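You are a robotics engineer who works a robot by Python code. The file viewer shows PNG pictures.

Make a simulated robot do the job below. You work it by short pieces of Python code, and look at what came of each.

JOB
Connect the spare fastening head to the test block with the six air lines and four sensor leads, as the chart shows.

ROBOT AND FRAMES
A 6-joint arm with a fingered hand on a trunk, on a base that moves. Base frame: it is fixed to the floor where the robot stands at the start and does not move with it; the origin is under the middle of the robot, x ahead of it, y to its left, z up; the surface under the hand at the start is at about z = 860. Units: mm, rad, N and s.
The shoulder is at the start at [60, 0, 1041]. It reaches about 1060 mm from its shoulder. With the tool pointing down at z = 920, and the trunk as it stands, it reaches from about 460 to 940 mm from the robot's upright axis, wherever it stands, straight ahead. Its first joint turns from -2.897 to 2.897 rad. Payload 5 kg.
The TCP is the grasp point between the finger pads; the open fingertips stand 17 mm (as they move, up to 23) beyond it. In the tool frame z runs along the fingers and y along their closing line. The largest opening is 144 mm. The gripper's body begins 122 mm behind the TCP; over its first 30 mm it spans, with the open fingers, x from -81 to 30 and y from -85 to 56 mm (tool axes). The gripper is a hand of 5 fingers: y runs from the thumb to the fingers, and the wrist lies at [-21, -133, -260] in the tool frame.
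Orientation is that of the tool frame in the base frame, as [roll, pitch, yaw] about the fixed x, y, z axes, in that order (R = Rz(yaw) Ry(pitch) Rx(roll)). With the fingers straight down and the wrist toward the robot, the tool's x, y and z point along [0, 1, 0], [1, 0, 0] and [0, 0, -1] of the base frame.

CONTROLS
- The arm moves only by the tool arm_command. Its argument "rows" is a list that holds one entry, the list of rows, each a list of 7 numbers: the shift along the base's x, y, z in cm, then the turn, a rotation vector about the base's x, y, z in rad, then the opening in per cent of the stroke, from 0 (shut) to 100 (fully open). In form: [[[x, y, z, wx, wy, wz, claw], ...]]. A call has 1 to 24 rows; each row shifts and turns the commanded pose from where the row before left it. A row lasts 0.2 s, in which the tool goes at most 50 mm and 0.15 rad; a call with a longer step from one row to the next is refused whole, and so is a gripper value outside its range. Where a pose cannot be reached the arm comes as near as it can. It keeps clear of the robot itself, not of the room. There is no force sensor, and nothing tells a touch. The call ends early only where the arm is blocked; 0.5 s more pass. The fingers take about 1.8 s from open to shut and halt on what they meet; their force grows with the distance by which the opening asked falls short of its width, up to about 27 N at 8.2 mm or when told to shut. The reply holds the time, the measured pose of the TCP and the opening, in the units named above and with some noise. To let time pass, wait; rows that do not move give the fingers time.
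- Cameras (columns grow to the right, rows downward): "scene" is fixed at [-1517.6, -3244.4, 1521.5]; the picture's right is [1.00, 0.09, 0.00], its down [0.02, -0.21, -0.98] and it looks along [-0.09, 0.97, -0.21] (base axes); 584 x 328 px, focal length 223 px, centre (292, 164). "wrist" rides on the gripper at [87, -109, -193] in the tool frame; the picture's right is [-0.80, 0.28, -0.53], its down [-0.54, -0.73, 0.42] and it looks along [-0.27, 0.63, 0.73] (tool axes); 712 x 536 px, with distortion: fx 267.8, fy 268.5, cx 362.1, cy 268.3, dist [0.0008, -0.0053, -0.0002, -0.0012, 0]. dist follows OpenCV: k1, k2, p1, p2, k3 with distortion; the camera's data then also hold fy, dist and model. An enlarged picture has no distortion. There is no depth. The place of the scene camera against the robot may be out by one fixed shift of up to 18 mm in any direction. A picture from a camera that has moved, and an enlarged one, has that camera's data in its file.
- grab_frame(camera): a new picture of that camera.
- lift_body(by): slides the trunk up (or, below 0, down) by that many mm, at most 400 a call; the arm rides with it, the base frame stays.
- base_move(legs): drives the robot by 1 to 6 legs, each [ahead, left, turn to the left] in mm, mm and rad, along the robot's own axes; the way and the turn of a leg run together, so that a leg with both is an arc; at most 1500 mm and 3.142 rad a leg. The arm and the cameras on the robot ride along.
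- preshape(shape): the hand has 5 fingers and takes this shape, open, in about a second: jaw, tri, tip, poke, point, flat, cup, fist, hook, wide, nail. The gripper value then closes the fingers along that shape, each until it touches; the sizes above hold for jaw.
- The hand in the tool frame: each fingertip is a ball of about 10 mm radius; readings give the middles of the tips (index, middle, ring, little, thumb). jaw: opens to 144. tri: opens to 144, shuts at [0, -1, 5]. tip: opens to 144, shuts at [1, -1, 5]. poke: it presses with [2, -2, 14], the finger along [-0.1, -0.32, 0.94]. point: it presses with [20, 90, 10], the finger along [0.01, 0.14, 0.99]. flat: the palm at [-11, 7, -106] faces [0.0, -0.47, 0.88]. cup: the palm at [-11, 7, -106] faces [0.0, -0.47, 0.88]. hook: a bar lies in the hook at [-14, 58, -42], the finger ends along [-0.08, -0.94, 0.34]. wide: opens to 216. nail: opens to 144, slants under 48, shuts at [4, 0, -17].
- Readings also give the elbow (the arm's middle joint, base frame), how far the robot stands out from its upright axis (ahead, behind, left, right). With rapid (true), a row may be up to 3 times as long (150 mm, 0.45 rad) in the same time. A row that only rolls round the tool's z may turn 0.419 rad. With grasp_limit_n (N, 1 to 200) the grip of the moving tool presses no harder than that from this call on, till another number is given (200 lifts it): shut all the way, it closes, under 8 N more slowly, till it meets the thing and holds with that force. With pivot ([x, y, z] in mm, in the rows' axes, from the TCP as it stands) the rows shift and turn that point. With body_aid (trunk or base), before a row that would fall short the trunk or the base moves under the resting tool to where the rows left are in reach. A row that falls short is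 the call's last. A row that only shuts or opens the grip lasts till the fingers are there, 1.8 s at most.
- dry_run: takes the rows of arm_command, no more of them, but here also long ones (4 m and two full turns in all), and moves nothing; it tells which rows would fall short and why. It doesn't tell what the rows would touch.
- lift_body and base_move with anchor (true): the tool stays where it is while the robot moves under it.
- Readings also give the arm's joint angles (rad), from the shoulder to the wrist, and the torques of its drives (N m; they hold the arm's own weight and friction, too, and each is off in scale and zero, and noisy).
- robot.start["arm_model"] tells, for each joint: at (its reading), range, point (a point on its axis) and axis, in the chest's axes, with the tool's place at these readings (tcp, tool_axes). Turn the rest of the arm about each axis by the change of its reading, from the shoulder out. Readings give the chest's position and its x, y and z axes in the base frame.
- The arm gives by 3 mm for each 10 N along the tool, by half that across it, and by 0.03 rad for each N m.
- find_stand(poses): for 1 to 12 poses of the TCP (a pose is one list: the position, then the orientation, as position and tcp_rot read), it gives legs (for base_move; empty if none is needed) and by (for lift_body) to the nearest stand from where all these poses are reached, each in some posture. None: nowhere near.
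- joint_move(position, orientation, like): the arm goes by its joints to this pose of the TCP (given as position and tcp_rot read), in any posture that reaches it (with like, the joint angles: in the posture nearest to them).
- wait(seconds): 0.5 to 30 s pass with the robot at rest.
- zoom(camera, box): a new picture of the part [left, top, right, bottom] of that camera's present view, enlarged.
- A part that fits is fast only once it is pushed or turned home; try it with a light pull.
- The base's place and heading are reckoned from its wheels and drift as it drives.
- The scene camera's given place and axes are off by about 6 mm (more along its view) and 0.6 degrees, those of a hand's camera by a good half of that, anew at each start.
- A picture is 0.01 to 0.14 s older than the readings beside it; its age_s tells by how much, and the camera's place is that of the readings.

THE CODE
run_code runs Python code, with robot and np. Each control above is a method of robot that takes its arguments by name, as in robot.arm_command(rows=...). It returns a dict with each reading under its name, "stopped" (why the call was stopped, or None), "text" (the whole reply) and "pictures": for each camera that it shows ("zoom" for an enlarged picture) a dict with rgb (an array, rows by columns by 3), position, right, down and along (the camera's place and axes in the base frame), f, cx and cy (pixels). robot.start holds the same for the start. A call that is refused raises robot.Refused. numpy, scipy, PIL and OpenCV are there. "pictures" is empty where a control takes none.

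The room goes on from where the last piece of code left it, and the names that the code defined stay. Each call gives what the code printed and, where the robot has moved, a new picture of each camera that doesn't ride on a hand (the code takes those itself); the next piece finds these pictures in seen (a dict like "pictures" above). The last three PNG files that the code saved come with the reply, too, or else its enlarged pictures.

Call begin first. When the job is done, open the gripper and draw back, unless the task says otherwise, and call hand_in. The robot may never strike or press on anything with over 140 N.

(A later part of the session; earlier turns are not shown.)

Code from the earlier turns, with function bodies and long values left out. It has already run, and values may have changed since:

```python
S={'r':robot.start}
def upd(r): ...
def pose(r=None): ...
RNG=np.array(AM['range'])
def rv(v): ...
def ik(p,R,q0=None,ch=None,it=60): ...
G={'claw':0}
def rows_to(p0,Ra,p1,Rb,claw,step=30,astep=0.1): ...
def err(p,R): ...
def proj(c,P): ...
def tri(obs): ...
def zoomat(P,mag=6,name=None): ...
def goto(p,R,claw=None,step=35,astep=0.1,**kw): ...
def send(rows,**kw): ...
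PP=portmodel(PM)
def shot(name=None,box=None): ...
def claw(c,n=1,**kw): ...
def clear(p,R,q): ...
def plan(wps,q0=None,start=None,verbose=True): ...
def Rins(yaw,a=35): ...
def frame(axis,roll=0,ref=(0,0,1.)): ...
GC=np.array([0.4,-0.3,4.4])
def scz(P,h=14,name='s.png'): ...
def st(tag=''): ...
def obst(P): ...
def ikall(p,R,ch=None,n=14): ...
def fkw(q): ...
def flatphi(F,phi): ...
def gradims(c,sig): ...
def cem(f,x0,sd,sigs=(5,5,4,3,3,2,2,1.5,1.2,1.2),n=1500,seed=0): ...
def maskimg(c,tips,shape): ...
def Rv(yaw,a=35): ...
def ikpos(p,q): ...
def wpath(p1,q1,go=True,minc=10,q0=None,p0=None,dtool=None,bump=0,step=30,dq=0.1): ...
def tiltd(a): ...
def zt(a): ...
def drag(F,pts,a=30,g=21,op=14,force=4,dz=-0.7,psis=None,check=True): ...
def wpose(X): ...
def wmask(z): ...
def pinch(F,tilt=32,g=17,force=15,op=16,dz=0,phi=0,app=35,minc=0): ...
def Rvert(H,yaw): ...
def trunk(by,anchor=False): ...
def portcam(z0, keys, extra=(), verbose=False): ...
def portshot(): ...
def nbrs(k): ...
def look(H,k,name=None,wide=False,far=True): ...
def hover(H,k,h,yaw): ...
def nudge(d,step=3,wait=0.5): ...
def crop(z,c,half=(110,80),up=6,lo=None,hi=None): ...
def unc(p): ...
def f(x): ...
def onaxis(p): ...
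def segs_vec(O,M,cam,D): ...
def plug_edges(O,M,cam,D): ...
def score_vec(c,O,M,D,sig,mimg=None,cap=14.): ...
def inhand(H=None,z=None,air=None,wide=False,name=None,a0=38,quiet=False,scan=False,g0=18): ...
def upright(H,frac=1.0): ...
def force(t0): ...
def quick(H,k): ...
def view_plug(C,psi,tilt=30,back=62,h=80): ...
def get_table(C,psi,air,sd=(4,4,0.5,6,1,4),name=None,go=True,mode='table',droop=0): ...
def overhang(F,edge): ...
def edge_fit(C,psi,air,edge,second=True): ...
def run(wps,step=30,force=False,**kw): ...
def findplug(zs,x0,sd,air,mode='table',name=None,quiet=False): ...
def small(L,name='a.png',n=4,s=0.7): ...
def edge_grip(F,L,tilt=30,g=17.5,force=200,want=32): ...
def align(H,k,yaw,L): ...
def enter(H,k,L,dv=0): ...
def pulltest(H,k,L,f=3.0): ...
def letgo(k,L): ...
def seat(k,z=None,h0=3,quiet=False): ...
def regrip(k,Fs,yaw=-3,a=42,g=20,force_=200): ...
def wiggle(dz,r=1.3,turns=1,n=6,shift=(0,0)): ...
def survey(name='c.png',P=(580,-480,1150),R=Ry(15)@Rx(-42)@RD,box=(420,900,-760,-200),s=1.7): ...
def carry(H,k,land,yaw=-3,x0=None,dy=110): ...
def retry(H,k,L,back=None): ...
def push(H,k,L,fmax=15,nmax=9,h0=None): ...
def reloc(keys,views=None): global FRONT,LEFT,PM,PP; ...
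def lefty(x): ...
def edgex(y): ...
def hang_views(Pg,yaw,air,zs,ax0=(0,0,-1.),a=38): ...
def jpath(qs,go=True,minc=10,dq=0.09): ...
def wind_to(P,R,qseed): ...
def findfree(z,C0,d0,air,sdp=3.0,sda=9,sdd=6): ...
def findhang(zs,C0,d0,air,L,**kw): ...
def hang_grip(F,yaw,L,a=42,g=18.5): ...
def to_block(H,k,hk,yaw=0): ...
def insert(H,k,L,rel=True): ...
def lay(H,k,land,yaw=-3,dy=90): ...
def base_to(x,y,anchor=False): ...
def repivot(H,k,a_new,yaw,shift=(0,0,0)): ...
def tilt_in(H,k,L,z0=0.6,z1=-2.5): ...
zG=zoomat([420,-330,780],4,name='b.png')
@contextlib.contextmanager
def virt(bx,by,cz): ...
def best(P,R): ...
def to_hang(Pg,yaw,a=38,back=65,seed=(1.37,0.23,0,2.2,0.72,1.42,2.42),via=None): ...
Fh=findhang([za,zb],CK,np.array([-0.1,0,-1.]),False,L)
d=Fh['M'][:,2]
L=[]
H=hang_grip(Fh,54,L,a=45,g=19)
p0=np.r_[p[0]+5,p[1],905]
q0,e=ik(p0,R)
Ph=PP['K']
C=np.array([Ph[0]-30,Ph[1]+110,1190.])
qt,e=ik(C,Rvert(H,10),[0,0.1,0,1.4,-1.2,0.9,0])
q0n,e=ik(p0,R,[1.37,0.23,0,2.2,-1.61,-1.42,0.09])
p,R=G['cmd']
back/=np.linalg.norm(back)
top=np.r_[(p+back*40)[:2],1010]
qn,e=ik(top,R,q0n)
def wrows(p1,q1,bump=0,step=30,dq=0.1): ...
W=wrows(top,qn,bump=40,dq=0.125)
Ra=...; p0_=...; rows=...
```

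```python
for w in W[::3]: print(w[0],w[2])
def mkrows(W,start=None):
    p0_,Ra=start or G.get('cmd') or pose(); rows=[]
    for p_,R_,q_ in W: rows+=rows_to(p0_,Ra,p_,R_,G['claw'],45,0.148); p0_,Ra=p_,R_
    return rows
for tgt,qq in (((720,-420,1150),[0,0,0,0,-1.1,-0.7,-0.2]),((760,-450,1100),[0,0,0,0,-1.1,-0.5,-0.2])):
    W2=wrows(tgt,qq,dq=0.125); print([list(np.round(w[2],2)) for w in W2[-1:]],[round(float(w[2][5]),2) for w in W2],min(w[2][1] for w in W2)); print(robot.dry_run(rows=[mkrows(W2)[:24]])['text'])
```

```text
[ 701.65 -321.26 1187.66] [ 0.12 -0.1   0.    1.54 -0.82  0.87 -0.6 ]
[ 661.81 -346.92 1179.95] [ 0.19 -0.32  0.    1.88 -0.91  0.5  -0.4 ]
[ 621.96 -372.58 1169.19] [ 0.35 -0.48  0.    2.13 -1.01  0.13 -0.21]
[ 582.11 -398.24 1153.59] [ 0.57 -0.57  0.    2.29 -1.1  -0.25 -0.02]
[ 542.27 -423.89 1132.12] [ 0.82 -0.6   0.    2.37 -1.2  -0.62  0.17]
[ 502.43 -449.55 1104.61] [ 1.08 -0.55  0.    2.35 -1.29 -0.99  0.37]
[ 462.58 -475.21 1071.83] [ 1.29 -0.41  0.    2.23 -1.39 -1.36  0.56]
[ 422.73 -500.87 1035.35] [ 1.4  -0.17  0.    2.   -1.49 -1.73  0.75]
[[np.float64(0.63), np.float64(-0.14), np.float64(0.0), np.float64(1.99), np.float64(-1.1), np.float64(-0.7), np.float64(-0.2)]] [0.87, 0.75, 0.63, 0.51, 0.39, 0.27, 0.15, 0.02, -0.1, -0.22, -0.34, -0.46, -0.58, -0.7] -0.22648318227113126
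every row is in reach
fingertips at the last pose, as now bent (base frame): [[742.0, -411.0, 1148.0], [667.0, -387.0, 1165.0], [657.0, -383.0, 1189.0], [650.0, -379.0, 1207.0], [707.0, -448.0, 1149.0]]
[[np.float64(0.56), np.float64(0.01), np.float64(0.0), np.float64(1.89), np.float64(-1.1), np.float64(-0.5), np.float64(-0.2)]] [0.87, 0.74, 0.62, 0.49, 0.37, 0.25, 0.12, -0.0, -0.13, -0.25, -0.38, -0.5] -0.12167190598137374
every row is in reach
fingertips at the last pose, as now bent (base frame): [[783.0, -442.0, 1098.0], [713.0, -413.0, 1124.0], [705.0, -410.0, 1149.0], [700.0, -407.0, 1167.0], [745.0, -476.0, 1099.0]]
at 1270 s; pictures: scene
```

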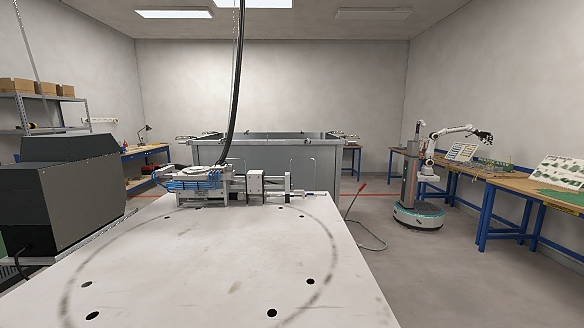

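```python
def wgo(p1,q1,bump=0,step=30,dq=0.125,dtool=None,go=True):
    W=wrows(p1,q1,bump,step,dq); mc=min(clear(*w)[0] for w in W); j2=min(w[2][1] for w in W)
    print('wgo',len(W),mc,'j2 %.2f'%j2,*([w[1]@dtool for w in W[::max(1,len(W)//4)]] if dtool is not None else []))
    assert mc[0]>10 and j2>-0.4
    if not go: return W
    r=send(mkrows(W)); G['cmd']=(W[-1][0],W[-1][1]) if not(r['stopped'] or 'out of reach' in r['text']) else None
    q=np.array(r['joint angles']); print(q,W[-1][2],r['time'] if 'time' in r else '')
    if G['cmd'] is None or np.abs(q-W[-1][2]).max()>0.15: print(r['text']); raise RuntimeError('path')
wgo((720,-420,1170),[0,0,0,0,-1.1,-0.7,-0.2])
```

```text
wgo 14 (208.0, 'table', 'cam') j2 -0.23
[ 0.64 -0.13  0.    1.96 -1.1  -0.72 -0.2 ] [ 0.63 -0.15  0.    1.97 -1.1  -0.7  -0.2 ]
at 1273 s; pictures: scene
```

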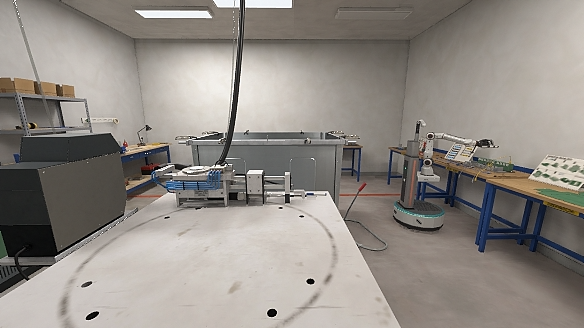

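```python
Pg=np.array([434.2,-539.2,772.3]); R=Rins(58,40); pre=Pg-58*R[:,2]-30*R[:,0]; top=np.r_[pre[:2],1000.]
qn,e=ik(top,R,q0n); print(qn,e)
wgo(top,qn,bump=50); goto(top,R); run([(pre,R)]); upd(robot.wait(seconds=0.7)); za=zoomat(Pg,6); st()
R2=Rins(80,42); run([(Pg-55*R2[:,2]-34*R2[:,0],R2)]); upd(robot.wait(seconds=0.7)); zb=zoomat(Pg,6)
L=[]; Fh=findhang([za,zb],Pg,np.array([0.01,0,-1.]),False,L); small(L,n=2,s=1)
```

```text
[ 1.41 -0.04  0.    1.91 -1.55 -1.78  0.73] 2.2276811633387836e-05
wgo 13 (153.0, 'table', 'idxmid') j2 -0.26
[ 1.41 -0.03  0.    1.9  -1.54 -1.78  0.72] [ 1.41 -0.04  0.    1.91 -1.55 -1.78  0.73] 
 [ 414.9 -532.   834. ] 28.5 [ 0.4 25.6  6.3] [ -0.1 -25.8   3.6] [ -1.2  -17.8  -12.18   2.    -0.7    0.37]
view [ 432.99 -538.49  772.21] [-0.13 -0.06 -0.99] s 10.4
view [ 435.3  -539.47  771.6 ] [-0.18 -0.07 -0.98] s 15.7
hang C [ 431.1  -539.12  773.41] [0.16 0.16] d [-0.16 -0.07 -0.99]
at 1282 s; pictures: scene, a.png
```

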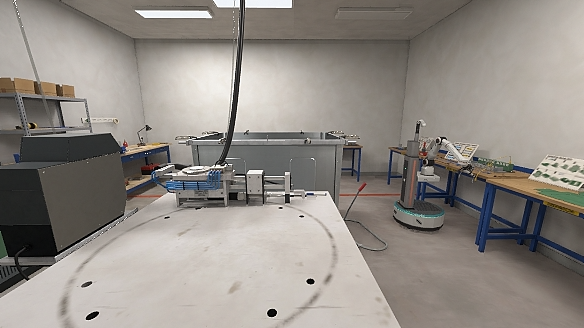

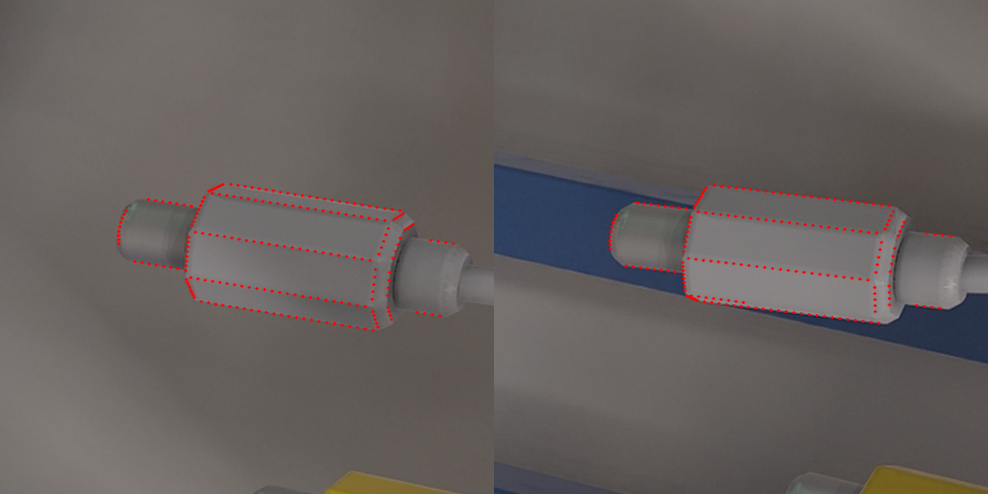

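```python
Fh['C']=np.array([432.8,-539.1,772.6]); d=Fh['M'][:,2]; Fh['O']=Fh['C']+14*d
def hang_grip(F,yaw,L,a=42,g=18.5,op=21):
    d=F['M'][:,2]; R0_=Rins(yaw,a); w=np.cross([0,0,-1.],d)+1e-9; R=rv(w/np.linalg.norm(w)*np.arcsin(np.linalg.norm(w)))@R0_
    y=F['M'].T@R[:,1]; an=(np.degrees(np.arctan2(y[1],y[0]))+22.5)%45-22.5; R=rv(d*np.radians(-np.clip(an,-10,10)))@R
    T=F['O']-g*d-R@GC; back=np.cross(R[:,1],d); back*=-np.sign(back@R[:,2])
    c=clear(T,R,ik(T,R)[0])[0]; print('an %.0f'%an,c); assert c[0]>=2
    claw(op,grasp_limit_n=200); run([(T+back*45,R),(T+back*22,R)],step=15); upd(robot.wait(seconds=0.5))
    off=G['cmd'][0]-(T+back*22)-0.6*err(T+back*22,R)[:3]; ok,q=plan([(T,R)],verbose=False); assert ok
    goto(T+off,R,step=6); upd(robot.wait(seconds=0.5)); claw(0,n=2); st('shut')
    H=inhand(air=F['air'],a0=a,g0=g); L.append(H['im']); return H
def to_block2(H,k,hk,yaw=0,zc=1160):
    p,R=G['cmd']; Ri=Rvert(H,yaw); Ph=PP[hk]; P=PP[k]; dt=H['M'][:,2]
    run([(p+[-8,0,60],R),(np.r_[p[0]+5,p[1],910],R),(np.r_[p[0]+35,p[1],990],R)],step=20)
    M1=np.array([Ph[0]-30,Ph[1]+10,zc-20]); wgo(M1,[0,0,0,0,-1.15,-0.6,-0.1],bump=30,dtool=dt,step=22,dq=0.1)
    C=np.array([Ph[0]+50,(Ph[1]+P[1])/2+50,zc]); qt,e=ik(C,Rvert(H,yaw+5),[0,0.1,0,1.4,-1.2,0.9,0]); assert e<0.5 and qt[5]>0,(qt,e)
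    wgo(C,qt,dtool=dt)
    run([(P+[-25,15,140],Ri),(P+[0,0,65],Ri)],step=18); upd(robot.wait(seconds=0.5))
L=[]; H=hang_grip(Fh,63,L,a=43,g=19)
small(L,n=1,s=1)
```

```text
an 17 (8.0, 'table', 'litPIP')
shut [ 431.6 -541.7  780.6] 9.6 [ 2.1 11.7  5.4] [ -0.5 -15.9   3.5] [ -1.35 -21.53 -12.08   1.68  -0.62   0.34]
hand tip [24.42 -4.03 21.16] tilt 42.5 skew -4.9 grip -17.7 off [ 2.47  0.11 -2.68] pri [ 0.19  0.01 -0.34] 138 / 221 42:10.0 42:9.9 39:9.4
at 1288 s; pictures: scene, a.png
```

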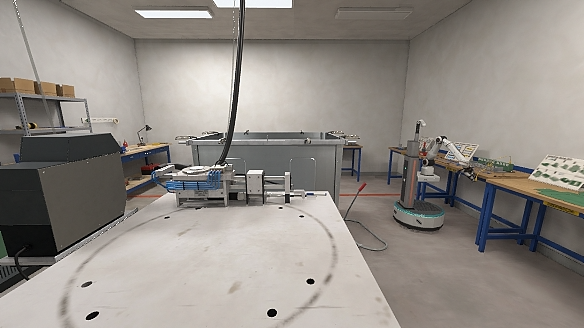

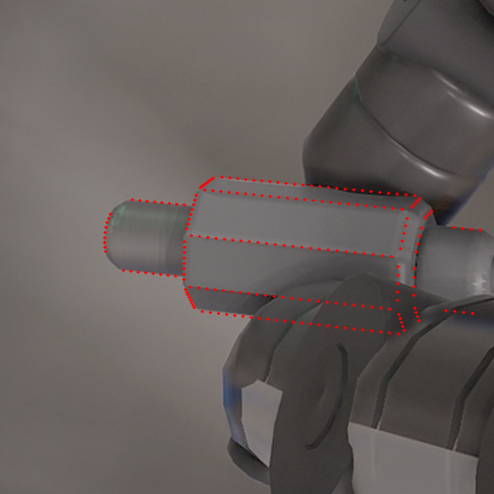

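```python
def recentre(H,gain=0.8,op=17,g=None):
    p,R=G['cmd']; off=H['off'].copy(); off[1]=0; dv=gain*off
    if g is not None: dv=dv+H['M'][:,2]*(H['g']*-1*0)
    claw(op); goto(p+R@dv*1.0,R,step=2); upd(robot.wait(seconds=0.7)); claw(0,n=2); st('shut')
    return inhand(air=H['air'],a0=H['tilt'],g0=19)
H=recentre(H,0.85); small([H['im']],n=1,s=1)
```

```text
shut [ 429.  -539.6  780.4] 7.9 [ 2.1 12.5  6. ] [ -0.2 -16.4   3.6] [ -1.34 -21.35 -12.22   1.72  -0.64   0.32]
hand tip [22.27 -4.11 24.04] tilt 42.7 skew -5.5 grip -17.7 off [ 0.21  0.21 -0.2 ] pri [ 0.36 -0.26 -0.26] 131 / 221 43:8.9 43:8.9 43:8.8
at 1293 s; pictures: scene, a.png
```

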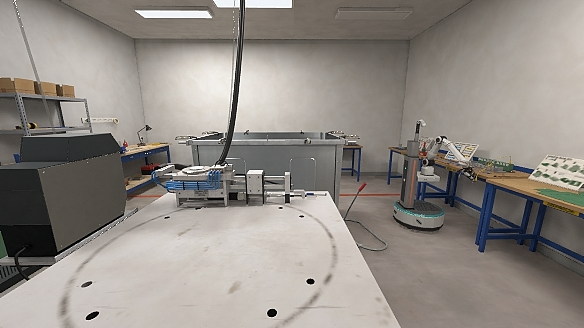

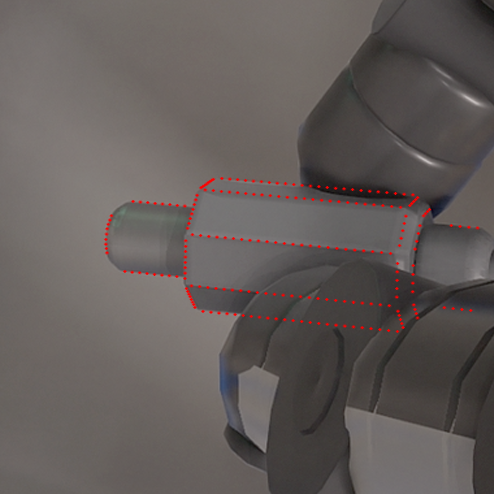

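```python
to_block2(H,'9','K',yaw=0)
H=inhand(H,wide=True); small([H['im']],n=1,s=1); shot('w.png'); scz(np.array([750,-400,980.]),h=18,name='s.png')
```

```text
wgo 15 (149.0, 'table', 'idxmid') j2 -0.21 [-0.12 -0.17 -0.98] [ 0.09 -0.24 -0.97] [ 0.23 -0.32 -0.92] [ 0.32 -0.38 -0.87] [ 0.36 -0.42 -0.84]
[ 0.6  -0.16  0.    2.   -1.15 -0.61 -0.09] [ 0.59 -0.18  0.    2.02 -1.15 -0.6  -0.1 ] 
wgo 13 (199.0, 'table', 'cam') j2 -0.17 [ 0.33 -0.43 -0.84] [ 0.25 -0.38 -0.89] [ 0.16 -0.3  -0.94] [ 0.07 -0.18 -0.98] [ 0. -0. -1.]
[ 0.12  0.2   0.    1.25 -0.91  0.93 -0.46] [ 0.1   0.2   0.    1.26 -0.92  0.94 -0.46] 
hand tip [21.82 -3.74 24.93] tilt 43.4 skew -4.7 grip -18.4 off [ 0.21  0.28 -0.18] pri [ 0.47 -0.62 -0.51] 137 / 219 43:8.5 43:8.5 42:8.3
at 1308 s; pictures: scene, a.png, w.png, s.png
```

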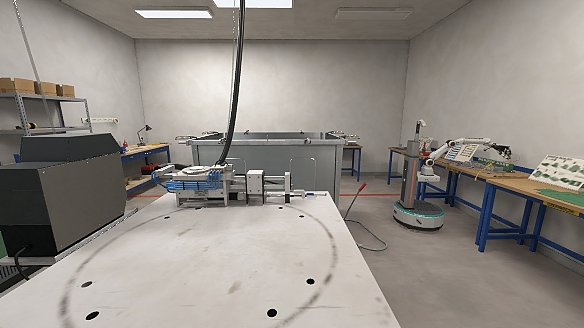

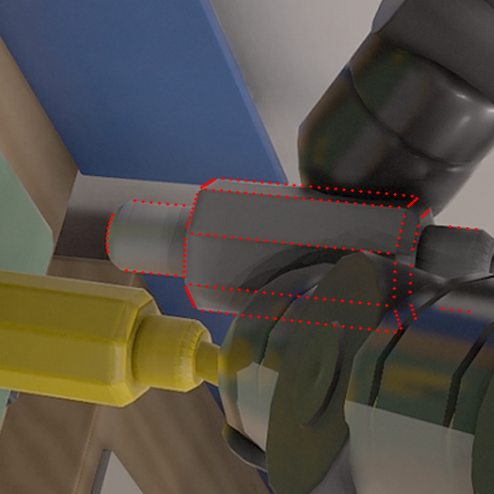

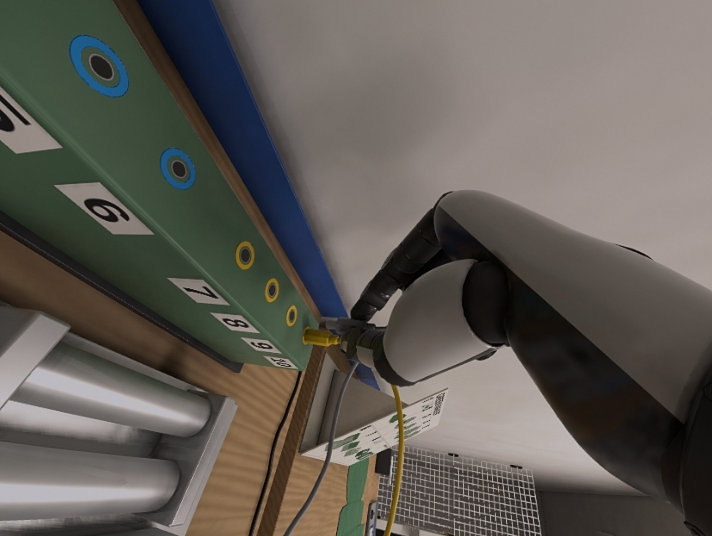

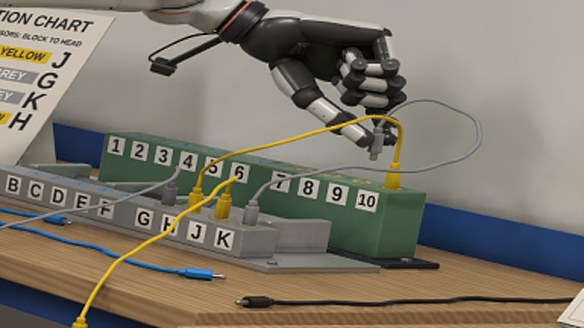

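```python
L=[]; H=align(H,'9',0,L)
if np.hypot(*H['d'][:2])>np.radians(4.5):
    hover(H,'9',5,0); H=look(H,'9',far=False); e=H['e']; nudge([-e[0]*0.9,-e[1]*0.9,3.5-e[2]]); H=look(H,'9',far=False)
H,ok=insert(H,'9',L); print(ok); small(L,n=3,s=0.9)
```

```text
hand tip [21.8  -3.72 24.97] tilt 43.4 skew -4.7 grip -18.4 off [ 0.18  0.3  -0.16] pri [ 0.5  -0.61 -0.5 ] 142 / 219 43:8.8 43:8.8 41:8.5
hand tip [22.26 -4.45 23.74] tilt 42.4 skew -5.4 grip -18.0 off [ 0.62 -0.11 -0.7 ] pri [-0.18 -0.9  -0.5 ] 138 / 221 42:6.7 42:6.7 42:6.7
rings [('9', np.float64(0.85)), ('8', np.float64(0.93))] dx [-0.15  0.56  0.13] [-0.03 -0.03 -0.  ] res 0.35806098951174703
tip-port [-0.31 -4.51 14.28] depth 3.74 lat -2.54 lean [-0.57  1.07]
hand tip [22.17 -4.54 23.55] tilt 43.2 skew -5.1 grip -17.8 off [ 0.92 -0.38 -1.04] pri [-0.64 -0.76 -0.47] 136 / 221 43:5.2 43:5.0 43:5.0
rings [('9', np.float64(0.78)), ('8', np.float64(0.72)), ('6', np.float64(1.0))] dx [0.63 0.01 0.13] [-0.03  0.03  0.02] res 0.11385224591330408
tip-port [0.03 0.03 4.03] depth -0.01 lat 0.04 lean [-0.1   0.35]
free [ 926.5 -358.7  996.9] 7.1 [ 0.7 12.4  6.2] [ -0.2 -16.4   3.6] [ -1.24 -33.01 -17.8   -1.71  -1.95   0.33]
in [ 926.  -359.5  987.3] 6.3 [1.7 9.5 5. ] [  1.  -15.7   3.7] [ -1.11 -32.14 -17.19  -1.61  -1.51   0.33]
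F [0.19 0.11 1.05]
hand tip [18.01 -1.1  30.7 ] tilt 49.3 skew 2.7 grip -19.8 off [-3.45  0.16  2.96] pri [0.27 1.63 1.61] 77 / 192 49:3.0 49:2.9 42:2.5
rings [('9', np.float64(0.58)), ('8', np.float64(0.76))] dx [0.49 1.21 0.12] [-0.06  0.05 -0.03] res 0.5601787710473803
tip-port [ 3.11 -7.26 -5.6 ] depth 7.85 lat -0.89 lean [ 7.55 -5.78]
gap 1.1 lean [-5.59 -3.78] s 4.4 F [ 2.01 -0.27  4.09] z 987.1 tips [4.5, 10.2, 5.0] [-0.1, -14.4, 4.0]
gap 0.2 lean [ 4.86 -0.85] s 4.2 F [ 0.27 -0.14  7.73] z 987.0 tips [4.5, 10.2, 5.0] [-0.4, -14.2, 4.2]
gap 1.4 lean [ 0.91 -4.13] s 4.8 F [-0.47 -0.42  7.58] z 982.2 tips [2.4, 11.2, 5.1] [2.0, -14.4, 3.4]
gap -0.1 lean [ 1.17 -0.71] s 5.2 F [-2.52 -0.8  10.64] z 982.6 tips [2.8, 9.4, 5.6] [0.7, -14.0, 3.6]
gap -0.0 lean [ 2.92 -1.94] s 4.8 F [-2.42  0.16 13.37] z 982.4 tips [2.8, 9.4, 5.6] [0.7, -14.0, 3.6]
pull 983.2:3.5 983.4:1.2 983.1:-1.4 983.3:-2.6
seat 9 gap -0.1 xy [ 0.07 -0.32] lean [0.84 0.11] s 11.2
True
at 1338 s; pictures: scene, a.png
```

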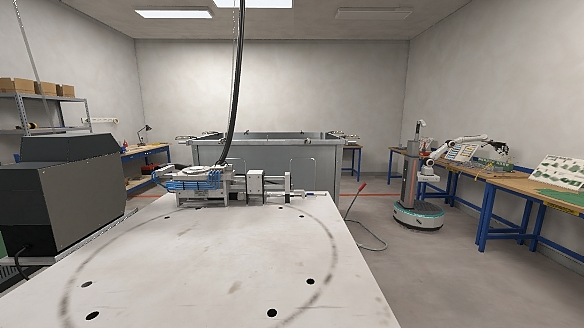

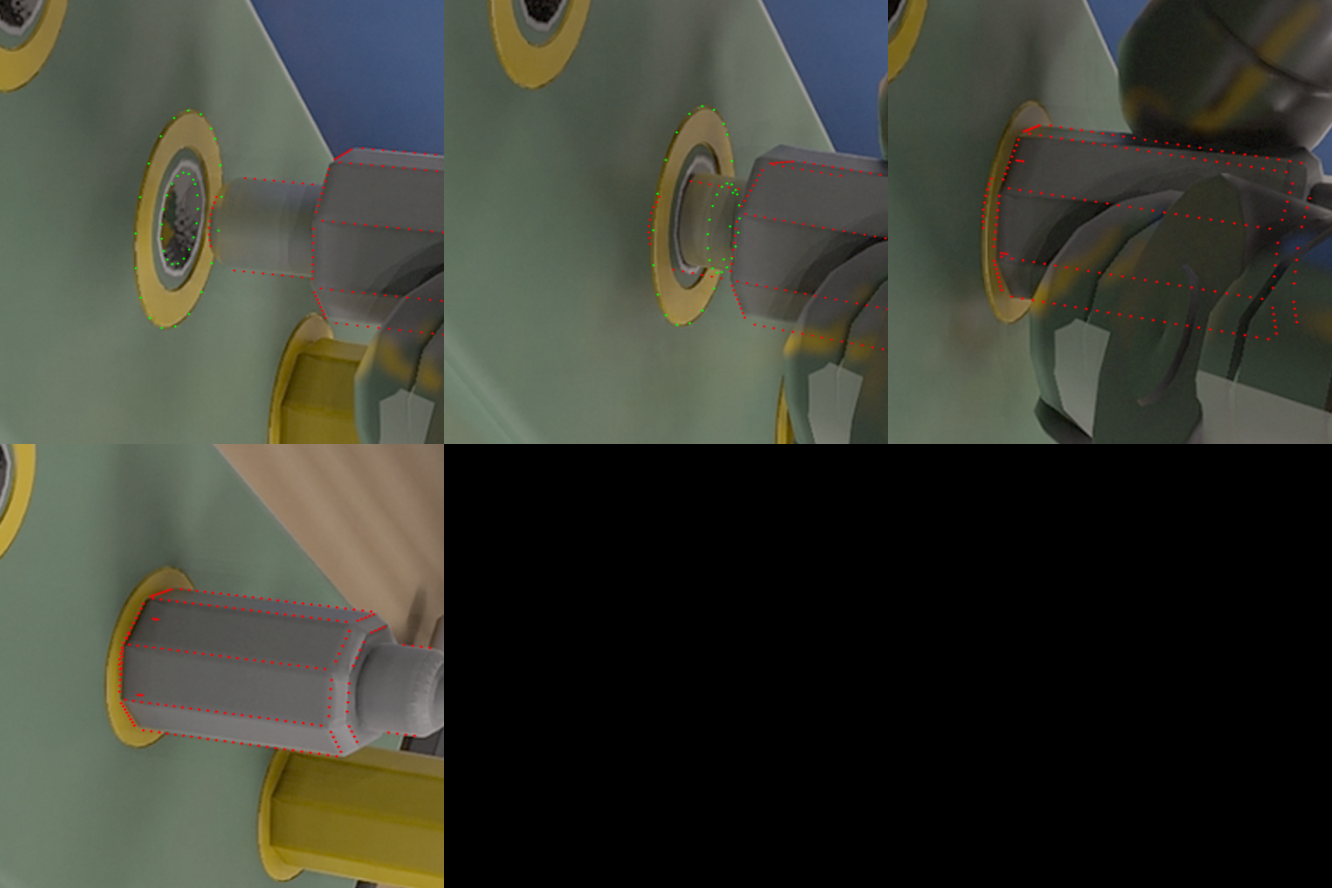

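```python
p,R=G['cmd']; run([(p+[-40,30,90],R)])
run([(np.array([700,-250,1160.]),R)]); upd(robot.wait(seconds=0.5)); shot('w.png'); scz(np.array([700,-400,930.]),h=20,name='s.png')
CG=tri([(zG,(48,272)),(seen['wrist'] if 'wrist' in seen else zG,(0,0))]) if False else None
ray=lambda z,uv:(lambda v:v/np.linalg.norm(v))(z['along']+z['right']*(uv[0]-z['cx'])/z['f']+z['down']*(uv[1]-z['cy'])/z['f'])
v=ray(zG,(48,272)); CG=zG['position']+v*(760-zG['position'][2])/v[2]+[-2,1,0]; print(CG)
for b in ((53,-118,910),(53,-50,910),(53,20,910),(53,80,910)):
    with virt(*b):
        print('== base',b)
        for yaw in (55,70,85,100):
            R=Rins(yaw,42); q,e=ik(CG,R,q0n); pre=CG-55*R[:,2]-30*R[:,0]; q2,e2=ik(pre,R,q); q3,e3=ik(np.r_[pre[:2],1000],R,q2); print(' grip',yaw,q,'%.1f'%e,clear(CG,R,q)[0],q2[[1,3]],'%.1f'%e2,q3[[1,3]],'%.1f'%e3)
        R=Rins(0,38); print(' port8',ik(PP['8']+[0,0,30],R,[0,0.7,0,0.9,-1.2,1,-0.2]))
```

```text
[ 411.55 -330.6   760.  ]
== base (53, -118, 910)
 grip 55 [ 1.26 -0.27  0.    2.57 -1.51 -1.25  0.03] 132.7 (11.0, 'table', 'ringPIP') [-0.52  2.57] 120.2 [-0.7   2.41] 0.0
 grip 70 [ 1.29 -0.05  0.    2.57 -1.63 -1.43 -0.02] 12.3 (20.0, 'table', 'ringPIP') [-0.25  2.57] 6.8 [-0.49  2.28] 0.0
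 grip 85 [ 1.26  0.09  0.    2.42 -1.74 -1.59 -0.01] 0.0 (28.0, 'table', 'litPIP') [-0.07  2.4 ] 0.0 [-0.3   2.14] 0.0
 grip 100 [ 1.21  0.22  0.    2.25 -1.83 -1.75  0.  ] 0.0 (34.0, 'table', 'litPIP') [0.09 2.23] 0.0 [-0.13  1.98] 0.0
 port8 (array([ 0.  ,  0.69,  0.  ,  0.95, -1.22,  1.02, -0.21]), np.float64(0.00126833617166654))
== base (53, -50, 910)
 grip 55 [ 1.33 -0.03  0.    2.56 -1.52 -1.28 -0.02] 0.0 (11.0, 'table', 'ringPIP') [-0.23  2.57] 0.0 [-0.48  2.27] 0.0
 grip 70 [ 1.34  0.11  0.    2.39 -1.66 -1.48  0.01] 0.0 (20.0, 'table', 'ringPIP') [-0.05  2.39] 0.0 [-0.29  2.13] 0.0
 grip 85 [ 1.31  0.24  0.    2.22 -1.76 -1.66  0.04] 0.0 (28.0, 'table', 'litPIP') [0.11 2.21] 0.0 [-0.11  1.96] 0.0
 grip 100 [ 1.26  0.36  0.    2.05 -1.83 -1.85  0.07] 0.0 (34.0, 'table', 'litPIP') [0.24 2.03] 0.0 [0.05 1.79] 0.0
 port8 (array([ 0.11,  0.71,  0.  ,  0.92, -1.14,  0.93, -0.28]), np.float64(0.0001315866043727026))
== base (53, 20, 910)
 grip 55 [ 1.37  0.14  0.    2.36 -1.55 -1.33  0.02] 0.0 (11.0, 'table', 'ringPIP') [-0.04  2.37] 0.0 [-0.27  2.11] 0.0
 grip 70 [ 1.38  0.27  0.    2.19 -1.67 -1.54  0.07] 0.0 (20.0, 'table', 'ringPIP') [0.12 2.19] 0.0 [-0.09  1.94] 0.0
 grip 85 [ 1.35  0.39  0.    2.   -1.75 -1.75  0.12] 0.0 (28.0, 'table', 'litPIP') [0.27 1.99] 0.0 [0.08 1.76] 0.0
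 grip 100 [ 1.3   0.5   0.    1.82 -1.8  -1.96  0.16] 0.0 (34.0, 'table', 'litPIP') [0.41 1.8 ] 0.0 [0.24 1.56] 0.0
 port8 (array([ 0.21,  0.76,  0.  ,  0.83, -1.03,  0.87, -0.39]), np.float64(0.008682694960795202))
== base (53, 80, 910)
 grip 55 [ 1.4   0.27  0.    2.18 -1.58 -1.37  0.08] 0.0 (11.0, 'table', 'ringPIP') [0.12 2.2 ] 0.0 [-0.1   1.95] 0.0
 grip 70 [ 1.4   0.39  0.    1.99 -1.68 -1.6   0.14] 0.0 (20.0, 'table', 'ringPIP') [0.27 2.  ] 0.0 [0.07 1.76] 0.0
 grip 85 [ 1.37  0.52  0.    1.8  -1.73 -1.84  0.2 ] 0.0 (28.0, 'table', 'litPIP') [0.41 1.79] 0.0 [0.25 1.55] 0.0
 grip 100 [ 1.33  0.64  0.    1.59 -1.75 -2.08  0.27] 0.0 (34.0, 'table', 'litPIP') [0.55 1.57] 0.0 [0.42 1.31] 59.6
 port8 (array([ 0.29,  0.84,  0.  ,  0.7 , -0.91,  0.85, -0.54]), np.float64(0.000650213875632186))
at 1342 s; pictures: scene, w.png, s.png
```

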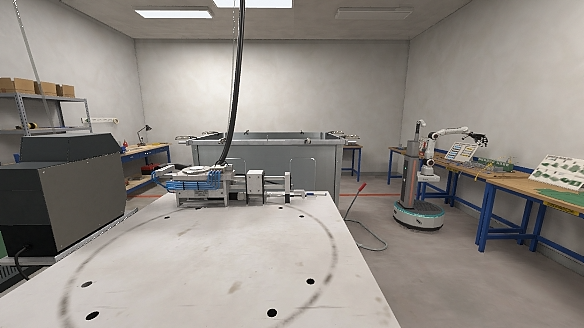

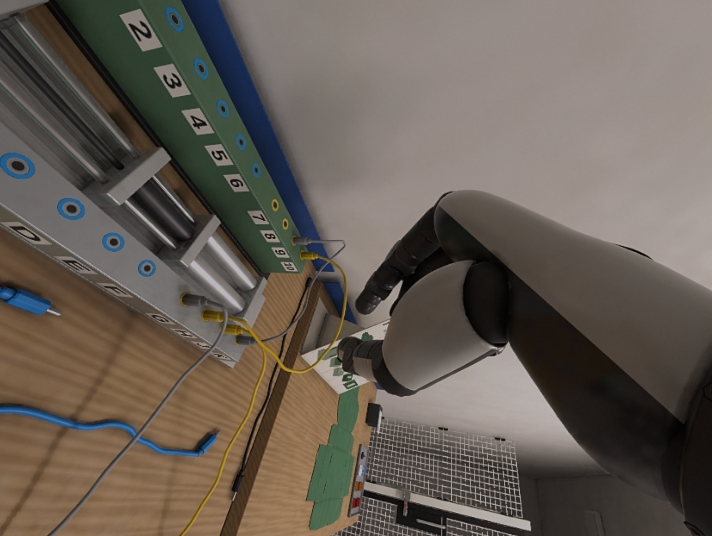

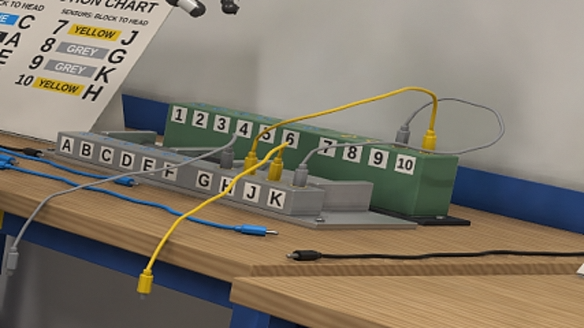

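```python
base_to(53,-25,True)
vw=[(np.array([700,-150,1080.]),Rins(0,55)),(np.array([830,-170,1120.]),Rins(0,55))]
reloc(['C','D','E','F','3','4','5','6','7','8'],vw)
def hang_go(Pg,yaw,air,L,M1=None,d0=(-0.05,0,-1.),zt_=1000):
    R=Rins(yaw-8,40); pre=Pg-60*R[:,2]-30*R[:,0]; top=np.r_[pre[:2],zt_]; qn,e=ik(top,R,[1.35,0.1,0,2.1,-1.65,-1.6,0.3]); assert e<0.5,(qn,e)
    if S['r']['joint angles'][5]>0:
        b=np.array(S['r']['robot x, y, heading'][:2]); an=np.arctan2(*(Pg[:2]-b)[::-1])*0.5
        M1=np.r_[b+720*np.array([np.cos(an),np.sin(an)]),1180] if M1 is None else M1
        wgo(M1,[0,0,0,0,-1.15,-0.7,-0.15])
    wgo(top,qn,bump=50); goto(top,R); run([(pre,R)]); upd(robot.wait(seconds=0.7)); return zoomat(Pg,4,name='a.png')
z1=hang_go(CG,85,False,[]); print(proj(z1,CG))
```

```text
base [59.2, -27.6, -0.012] None [ 698.3 -257.5 1159. ]
reloc ['C', 'D', 'E', 'F', '3', '4', '5', '6', 'C', 'D', 'E', 'F', '3', '4', '5', '6', '7', '8'] shift [-0.55 -2.35] rot -0.07 res 0.97
wgo 16 (175.0, 'block', 'idxmid') j2 -0.19
[ 0.56 -0.17  0.    1.96 -1.16 -0.7  -0.13] [ 0.55 -0.18  0.    1.97 -1.15 -0.7  -0.15] 
wgo 14 (164.0, 'table', 'idxmid') j2 -0.38
[ 1.42 -0.14  0.    2.01 -1.45 -2.18  0.76] [ 1.42 -0.15  0.    2.02 -1.45 -2.18  0.76] 
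[352.83 271.02]
at 1359 s; pictures: scene, a.png
```

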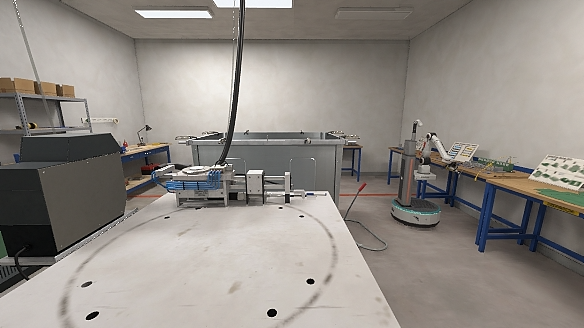

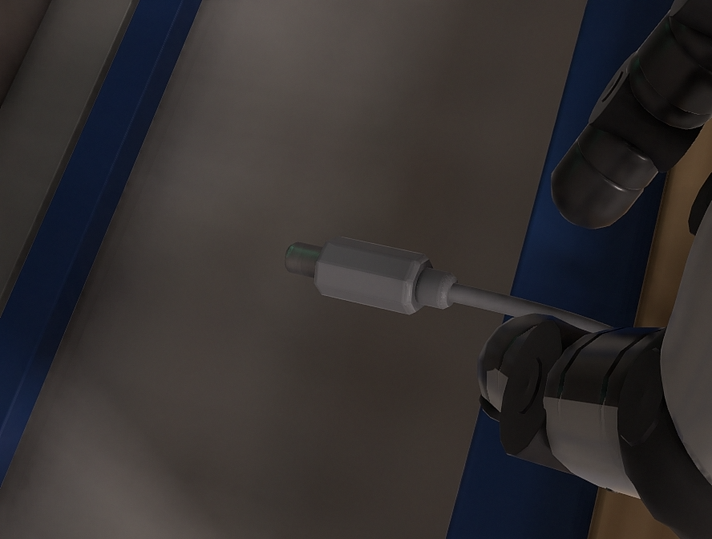

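```python
def hang_fit(z1,uv,Pg,yaw,air,L,d0=(-0.05,0,-1.)):
    C0=z1['position']+ray(z1,uv)*np.linalg.norm(Pg-z1['position']); za=zoomat(C0,6)
    f_=findfree(za,C0,np.array(d0),air,sdp=2.5,sda=12,sdd=12); C0=f_['C']; print('first',C0,f_['M'][:,2],'%.1f'%f_['s'])
    R2=Rins(yaw+16,42); run([(C0-55*R2[:,2]-34*R2[:,0],R2)]); upd(robot.wait(seconds=0.7)); zb=zoomat(C0,6)
    Fs=[findfree(z,C0,f_['M'][:,2],air) for z in (za,zb)]
    for f in Fs: print('view',f['C'],f['M'][:,2],'s %.1f'%f['s']); L.append(f['im'])
    C,e=tri([(f['z'],proj(f['z'],f['C'])) for f in Fs]); w=np.array([max(f['s'],1)**2 for f in Fs]); w/=w.sum()
    Cm=sum(wi*f['C'] for wi,f in zip(w,Fs)); d=sum(wi*f['M'][:,2] for wi,f in zip(w,Fs)); d/=np.linalg.norm(d)
    Cf=0.6*C+0.4*Cm; print('tri',C,np.array(e),'final',Cf,d); assert min(f['s'] for f in Fs)>5 and np.linalg.norm(C-Cm)<7
    return dict(C=Cf,O=Cf+14*d,M=frame(d,0,Fs[int(w.argmax())]['M'][:,1]),air=air)
L=[]; Fh=hang_fit(z1,(372,277),CG,85,False,L)
H=hang_grip(Fh,85,L,a=44,g=19.5)
if np.hypot(H['off'][0],H['off'][2])>1.8: H=recentre(H,0.85); L.append(H['im'])
small(L,n=2,s=1)
```

```text
first [ 412.91 -329.96  766.67] [-0.03 -0.   -1.  ] 10.4
view [ 412.89 -329.97  766.68] [-0.03 -0.   -1.  ] s 10.4
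view [ 416.53 -327.62  764.92] [-0.02 -0.01 -1.  ] s 11.4
tri [ 413.92 -329.68  766.42] [0.2 0.2] final [ 414.3  -329.28  766.14] [-0.03 -0.01 -1.  ]
an -5 (20.0, 'table', 'litPIP')
shut [ 414.  -329.   776.2] 0.0 [ 2.  10.5  6.1] [-0.6 -8.8  4.2] [ -1.34 -16.65 -10.12   1.52  -1.06   0.36]
hand tip [10.33 -0.68 12.96] tilt 31.7 skew -9.4 grip -1.4 off [-0.82  0.11  1.37] pri [ 0.18 -0.65 -0.01] 18 / 225 33:0.7 33:0.7 36:0.6
at 1369 s; pictures: scene, a.png
```

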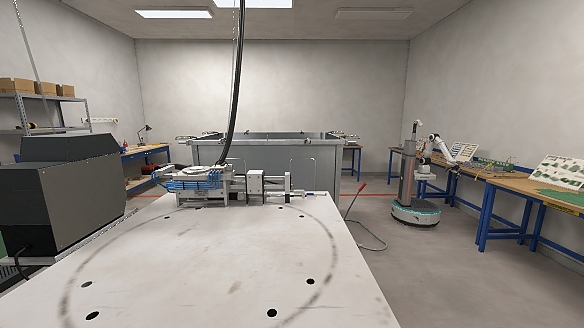

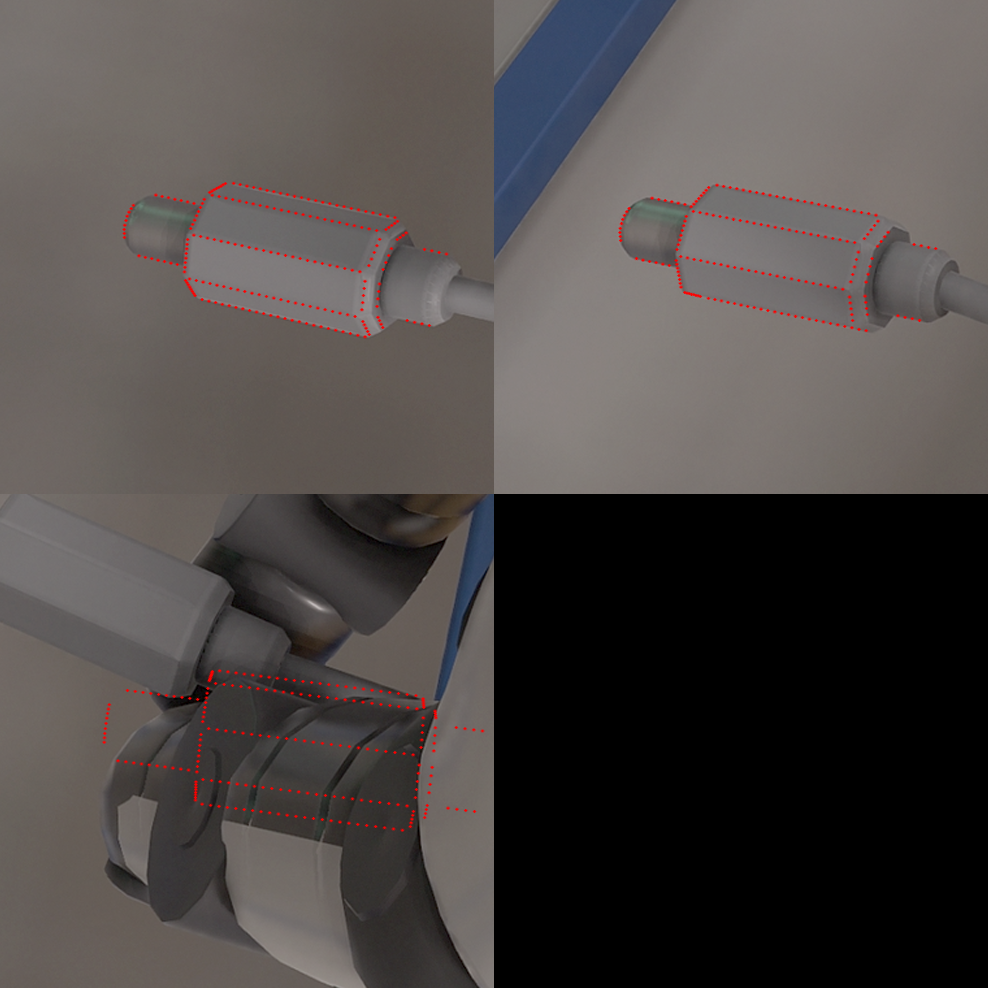

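```python
p,R=G['cmd']; print(p,pose()[0])
claw(21); back=np.r_[-R[:2,2],0]; back/=np.linalg.norm(back); goto(p+back*35+[0,0,10],R,step=8); 
R=Rins(77,40); run([(Fh['C']-58*R[:,2]-32*R[:,0],R)]); upd(robot.wait(seconds=2)); z1=zoomat(Fh['C'],4,name='a.png')
```

```text
[ 411.12 -327.77  774.43] [ 414.  -329.   776.2]
at 1374 s; pictures: scene, a.png
```

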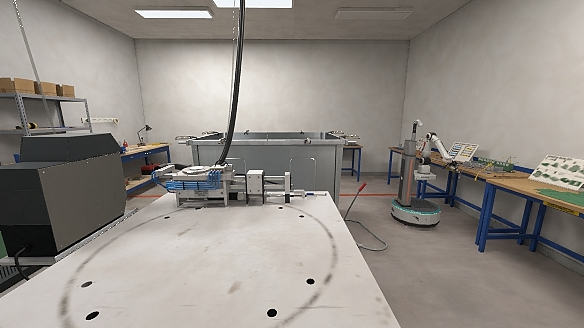

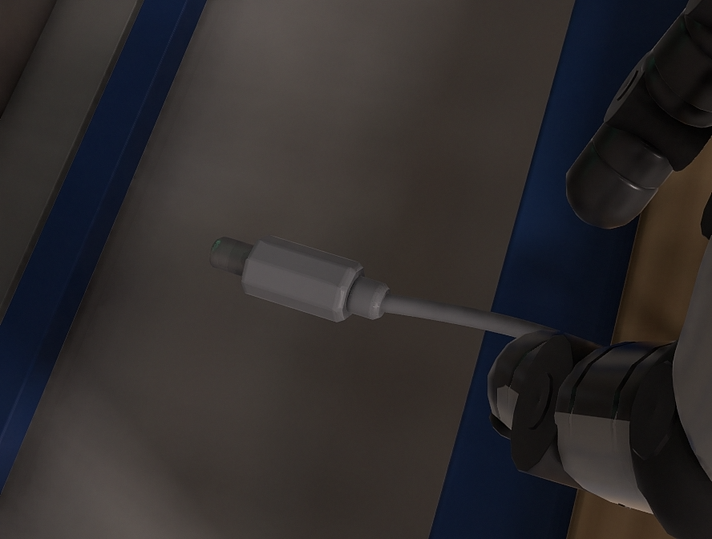

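```python
def settle(T,R,tol=0.9,n=4):
    for i in range(n):
        e=err(T,R)[:3]
        if np.linalg.norm(e)<tol: break
        nudge(-e*0.8,step=3)
    print('settle',i,err(T,R))
def hang_grip(F,yaw,L,a=42,g=18.5,op=21):
    d=F['M'][:,2]; R0_=Rins(yaw,a); w=np.cross([0,0,-1.],d)+1e-9; R=rv(w/np.linalg.norm(w)*np.arcsin(np.linalg.norm(w)))@R0_
    y=F['M'].T@R[:,1]; an=(np.degrees(np.arctan2(y[1],y[0]))+22.5)%45-22.5; R=rv(d*np.radians(-np.clip(an,-12,12)))@R
    back=np.cross(R[:,1],d); back*=-np.sign(back@R[:,2]); T=F['O']-g*d-R@GC+0.5*back
    c=clear(T,R,ik(T,R)[0])[0]; print('an %.0f'%an,c); assert c[0]>=2
    claw(op,grasp_limit_n=200); run([(T+back*45,R),(T+back*22,R)],step=15)
    ok,q=plan([(T,R)],verbose=False); assert ok
    goto(T+back*2,R,step=6); upd(robot.wait(seconds=0.5)); settle(T,R); claw(0,n=2); st('shut')
    if S['r']['width']<3: raise RuntimeError('missed')
    H=inhand(air=F['air'],a0=a,g0=g); L.append(H['im']); return H
L=[]; Fh=hang_fit(z1,(302,280),Fh['C']+[0,0,-12],85,False,L)
H=hang_grip(Fh,85,L,a=44,g=19.5)
if np.hypot(H['off'][0],H['off'][2])>1.8: H=recentre(H,0.85); L.append(H['im'])
small(L,n=2,s=1)
```

```text
first [ 410.11 -335.29  757.71] [-0.21  0.04 -0.98] 10.6
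view [ 410.11 -335.29  757.71] [-0.21  0.04 -0.98] s 10.6
view [ 413.74 -332.13  755.44] [-0.21  0.02 -0.98] s 13.0
tri [ 409.59 -335.4   758.08] [0.08 0.08] final [ 410.67 -334.6   757.39] [-0.21  0.03 -0.98]
an -9 (5.0, 'table', 'litPIP')
settle 3 [-0.25  0.25 -0.34  0.04 -0.09 -0.07]
shut [ 409.1 -333.5  766.4] 11.8 [ 0.5 13.9  4.8] [ -0.1 -15.3   2.3] [ -1.31 -16.72 -10.99   1.47  -0.93   0.31]
hand tip [22.06 -1.58 24.29] tilt 43.9 skew -2.3 grip -19.1 off [ 0.13 -0.09 -0.14] pri [-0.16  0.1   0.25] 100 / 210 43:7.9 44:7.8 40:7.6
at 1387 s; pictures: scene, a.png
```

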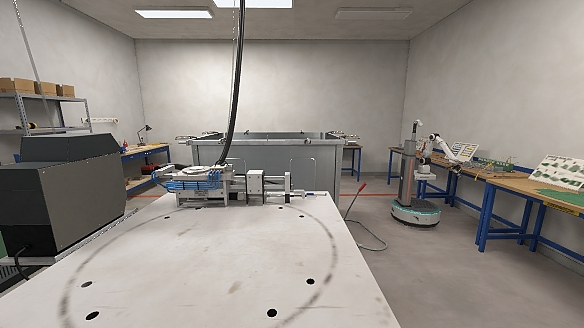

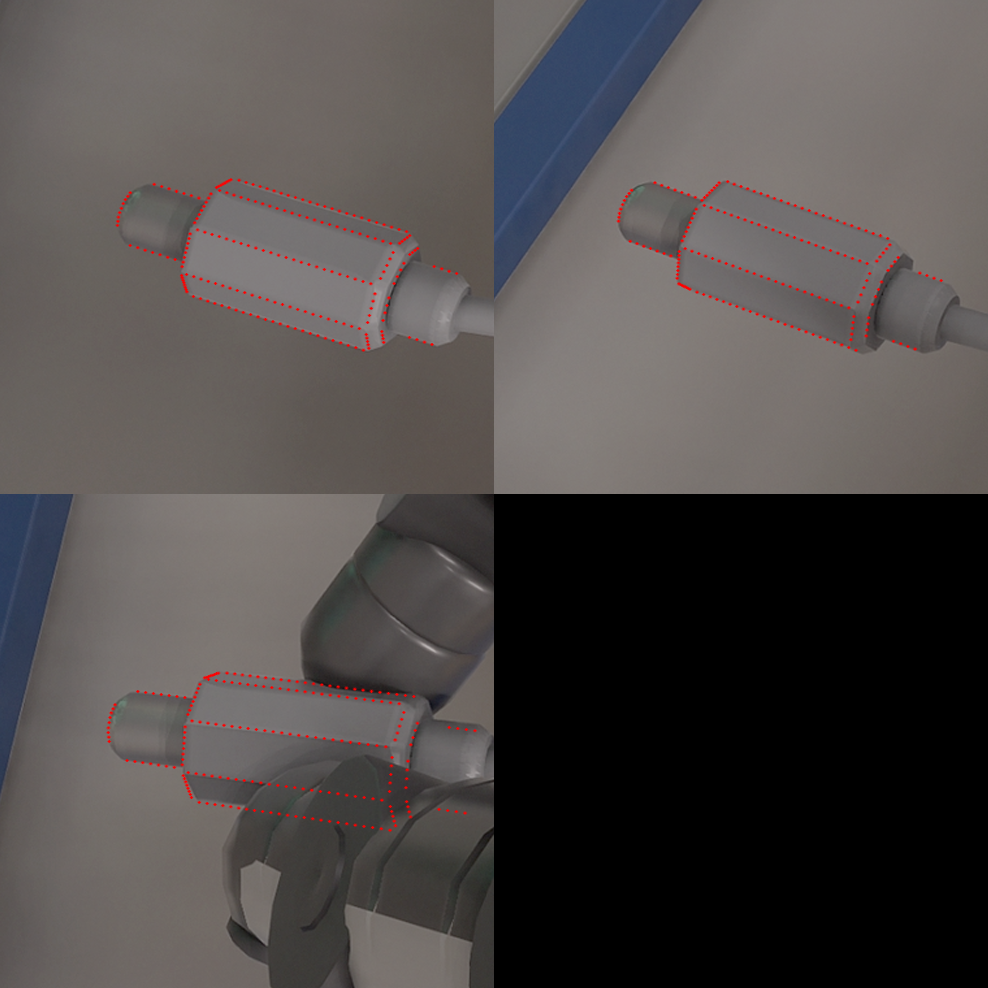

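```python
to_block2(H,'8','G',yaw=0,zc=1170)
H=inhand(H,wide=True); small([H['im']],n=1,s=1); shot('w.png'); scz(np.array([750,-400,980.]),h=18,name='s.png')
```

```text
wgo 15 (156.0, 'table', 'thIP') j2 -0.34 [-0.12 -0.04 -0.99] [ 0.13 -0.14 -0.98] [ 0.3  -0.23 -0.92] [ 0.41 -0.31 -0.86] [ 0.44 -0.37 -0.82]
[ 0.56 -0.25  0.    2.06 -1.16 -0.6  -0.09] [ 0.55 -0.25  0.    2.07 -1.15 -0.6  -0.1 ] 
wgo 14 (206.0, 'table', 'cam') j2 -0.25 [ 0.41 -0.4  -0.82] [ 0.33 -0.39 -0.86] [ 0.22 -0.33 -0.92] [ 0.11 -0.23 -0.97] [ 0.02 -0.07 -1.  ]
[ 0.13  0.22  0.    1.17 -0.85  1.03 -0.62] [ 0.13  0.22  0.    1.17 -0.85  1.04 -0.61] 
hand tip [22.42 -1.4  24.27] tilt 43.0 skew -3.5 grip -18.6 off [-0.21  0.36  0.26] pri [ 0.61  1.2  -0.24] 132 / 210 44:8.7 44:8.5 38:8.2
at 1404 s; pictures: scene, a.png, w.png, s.png
```

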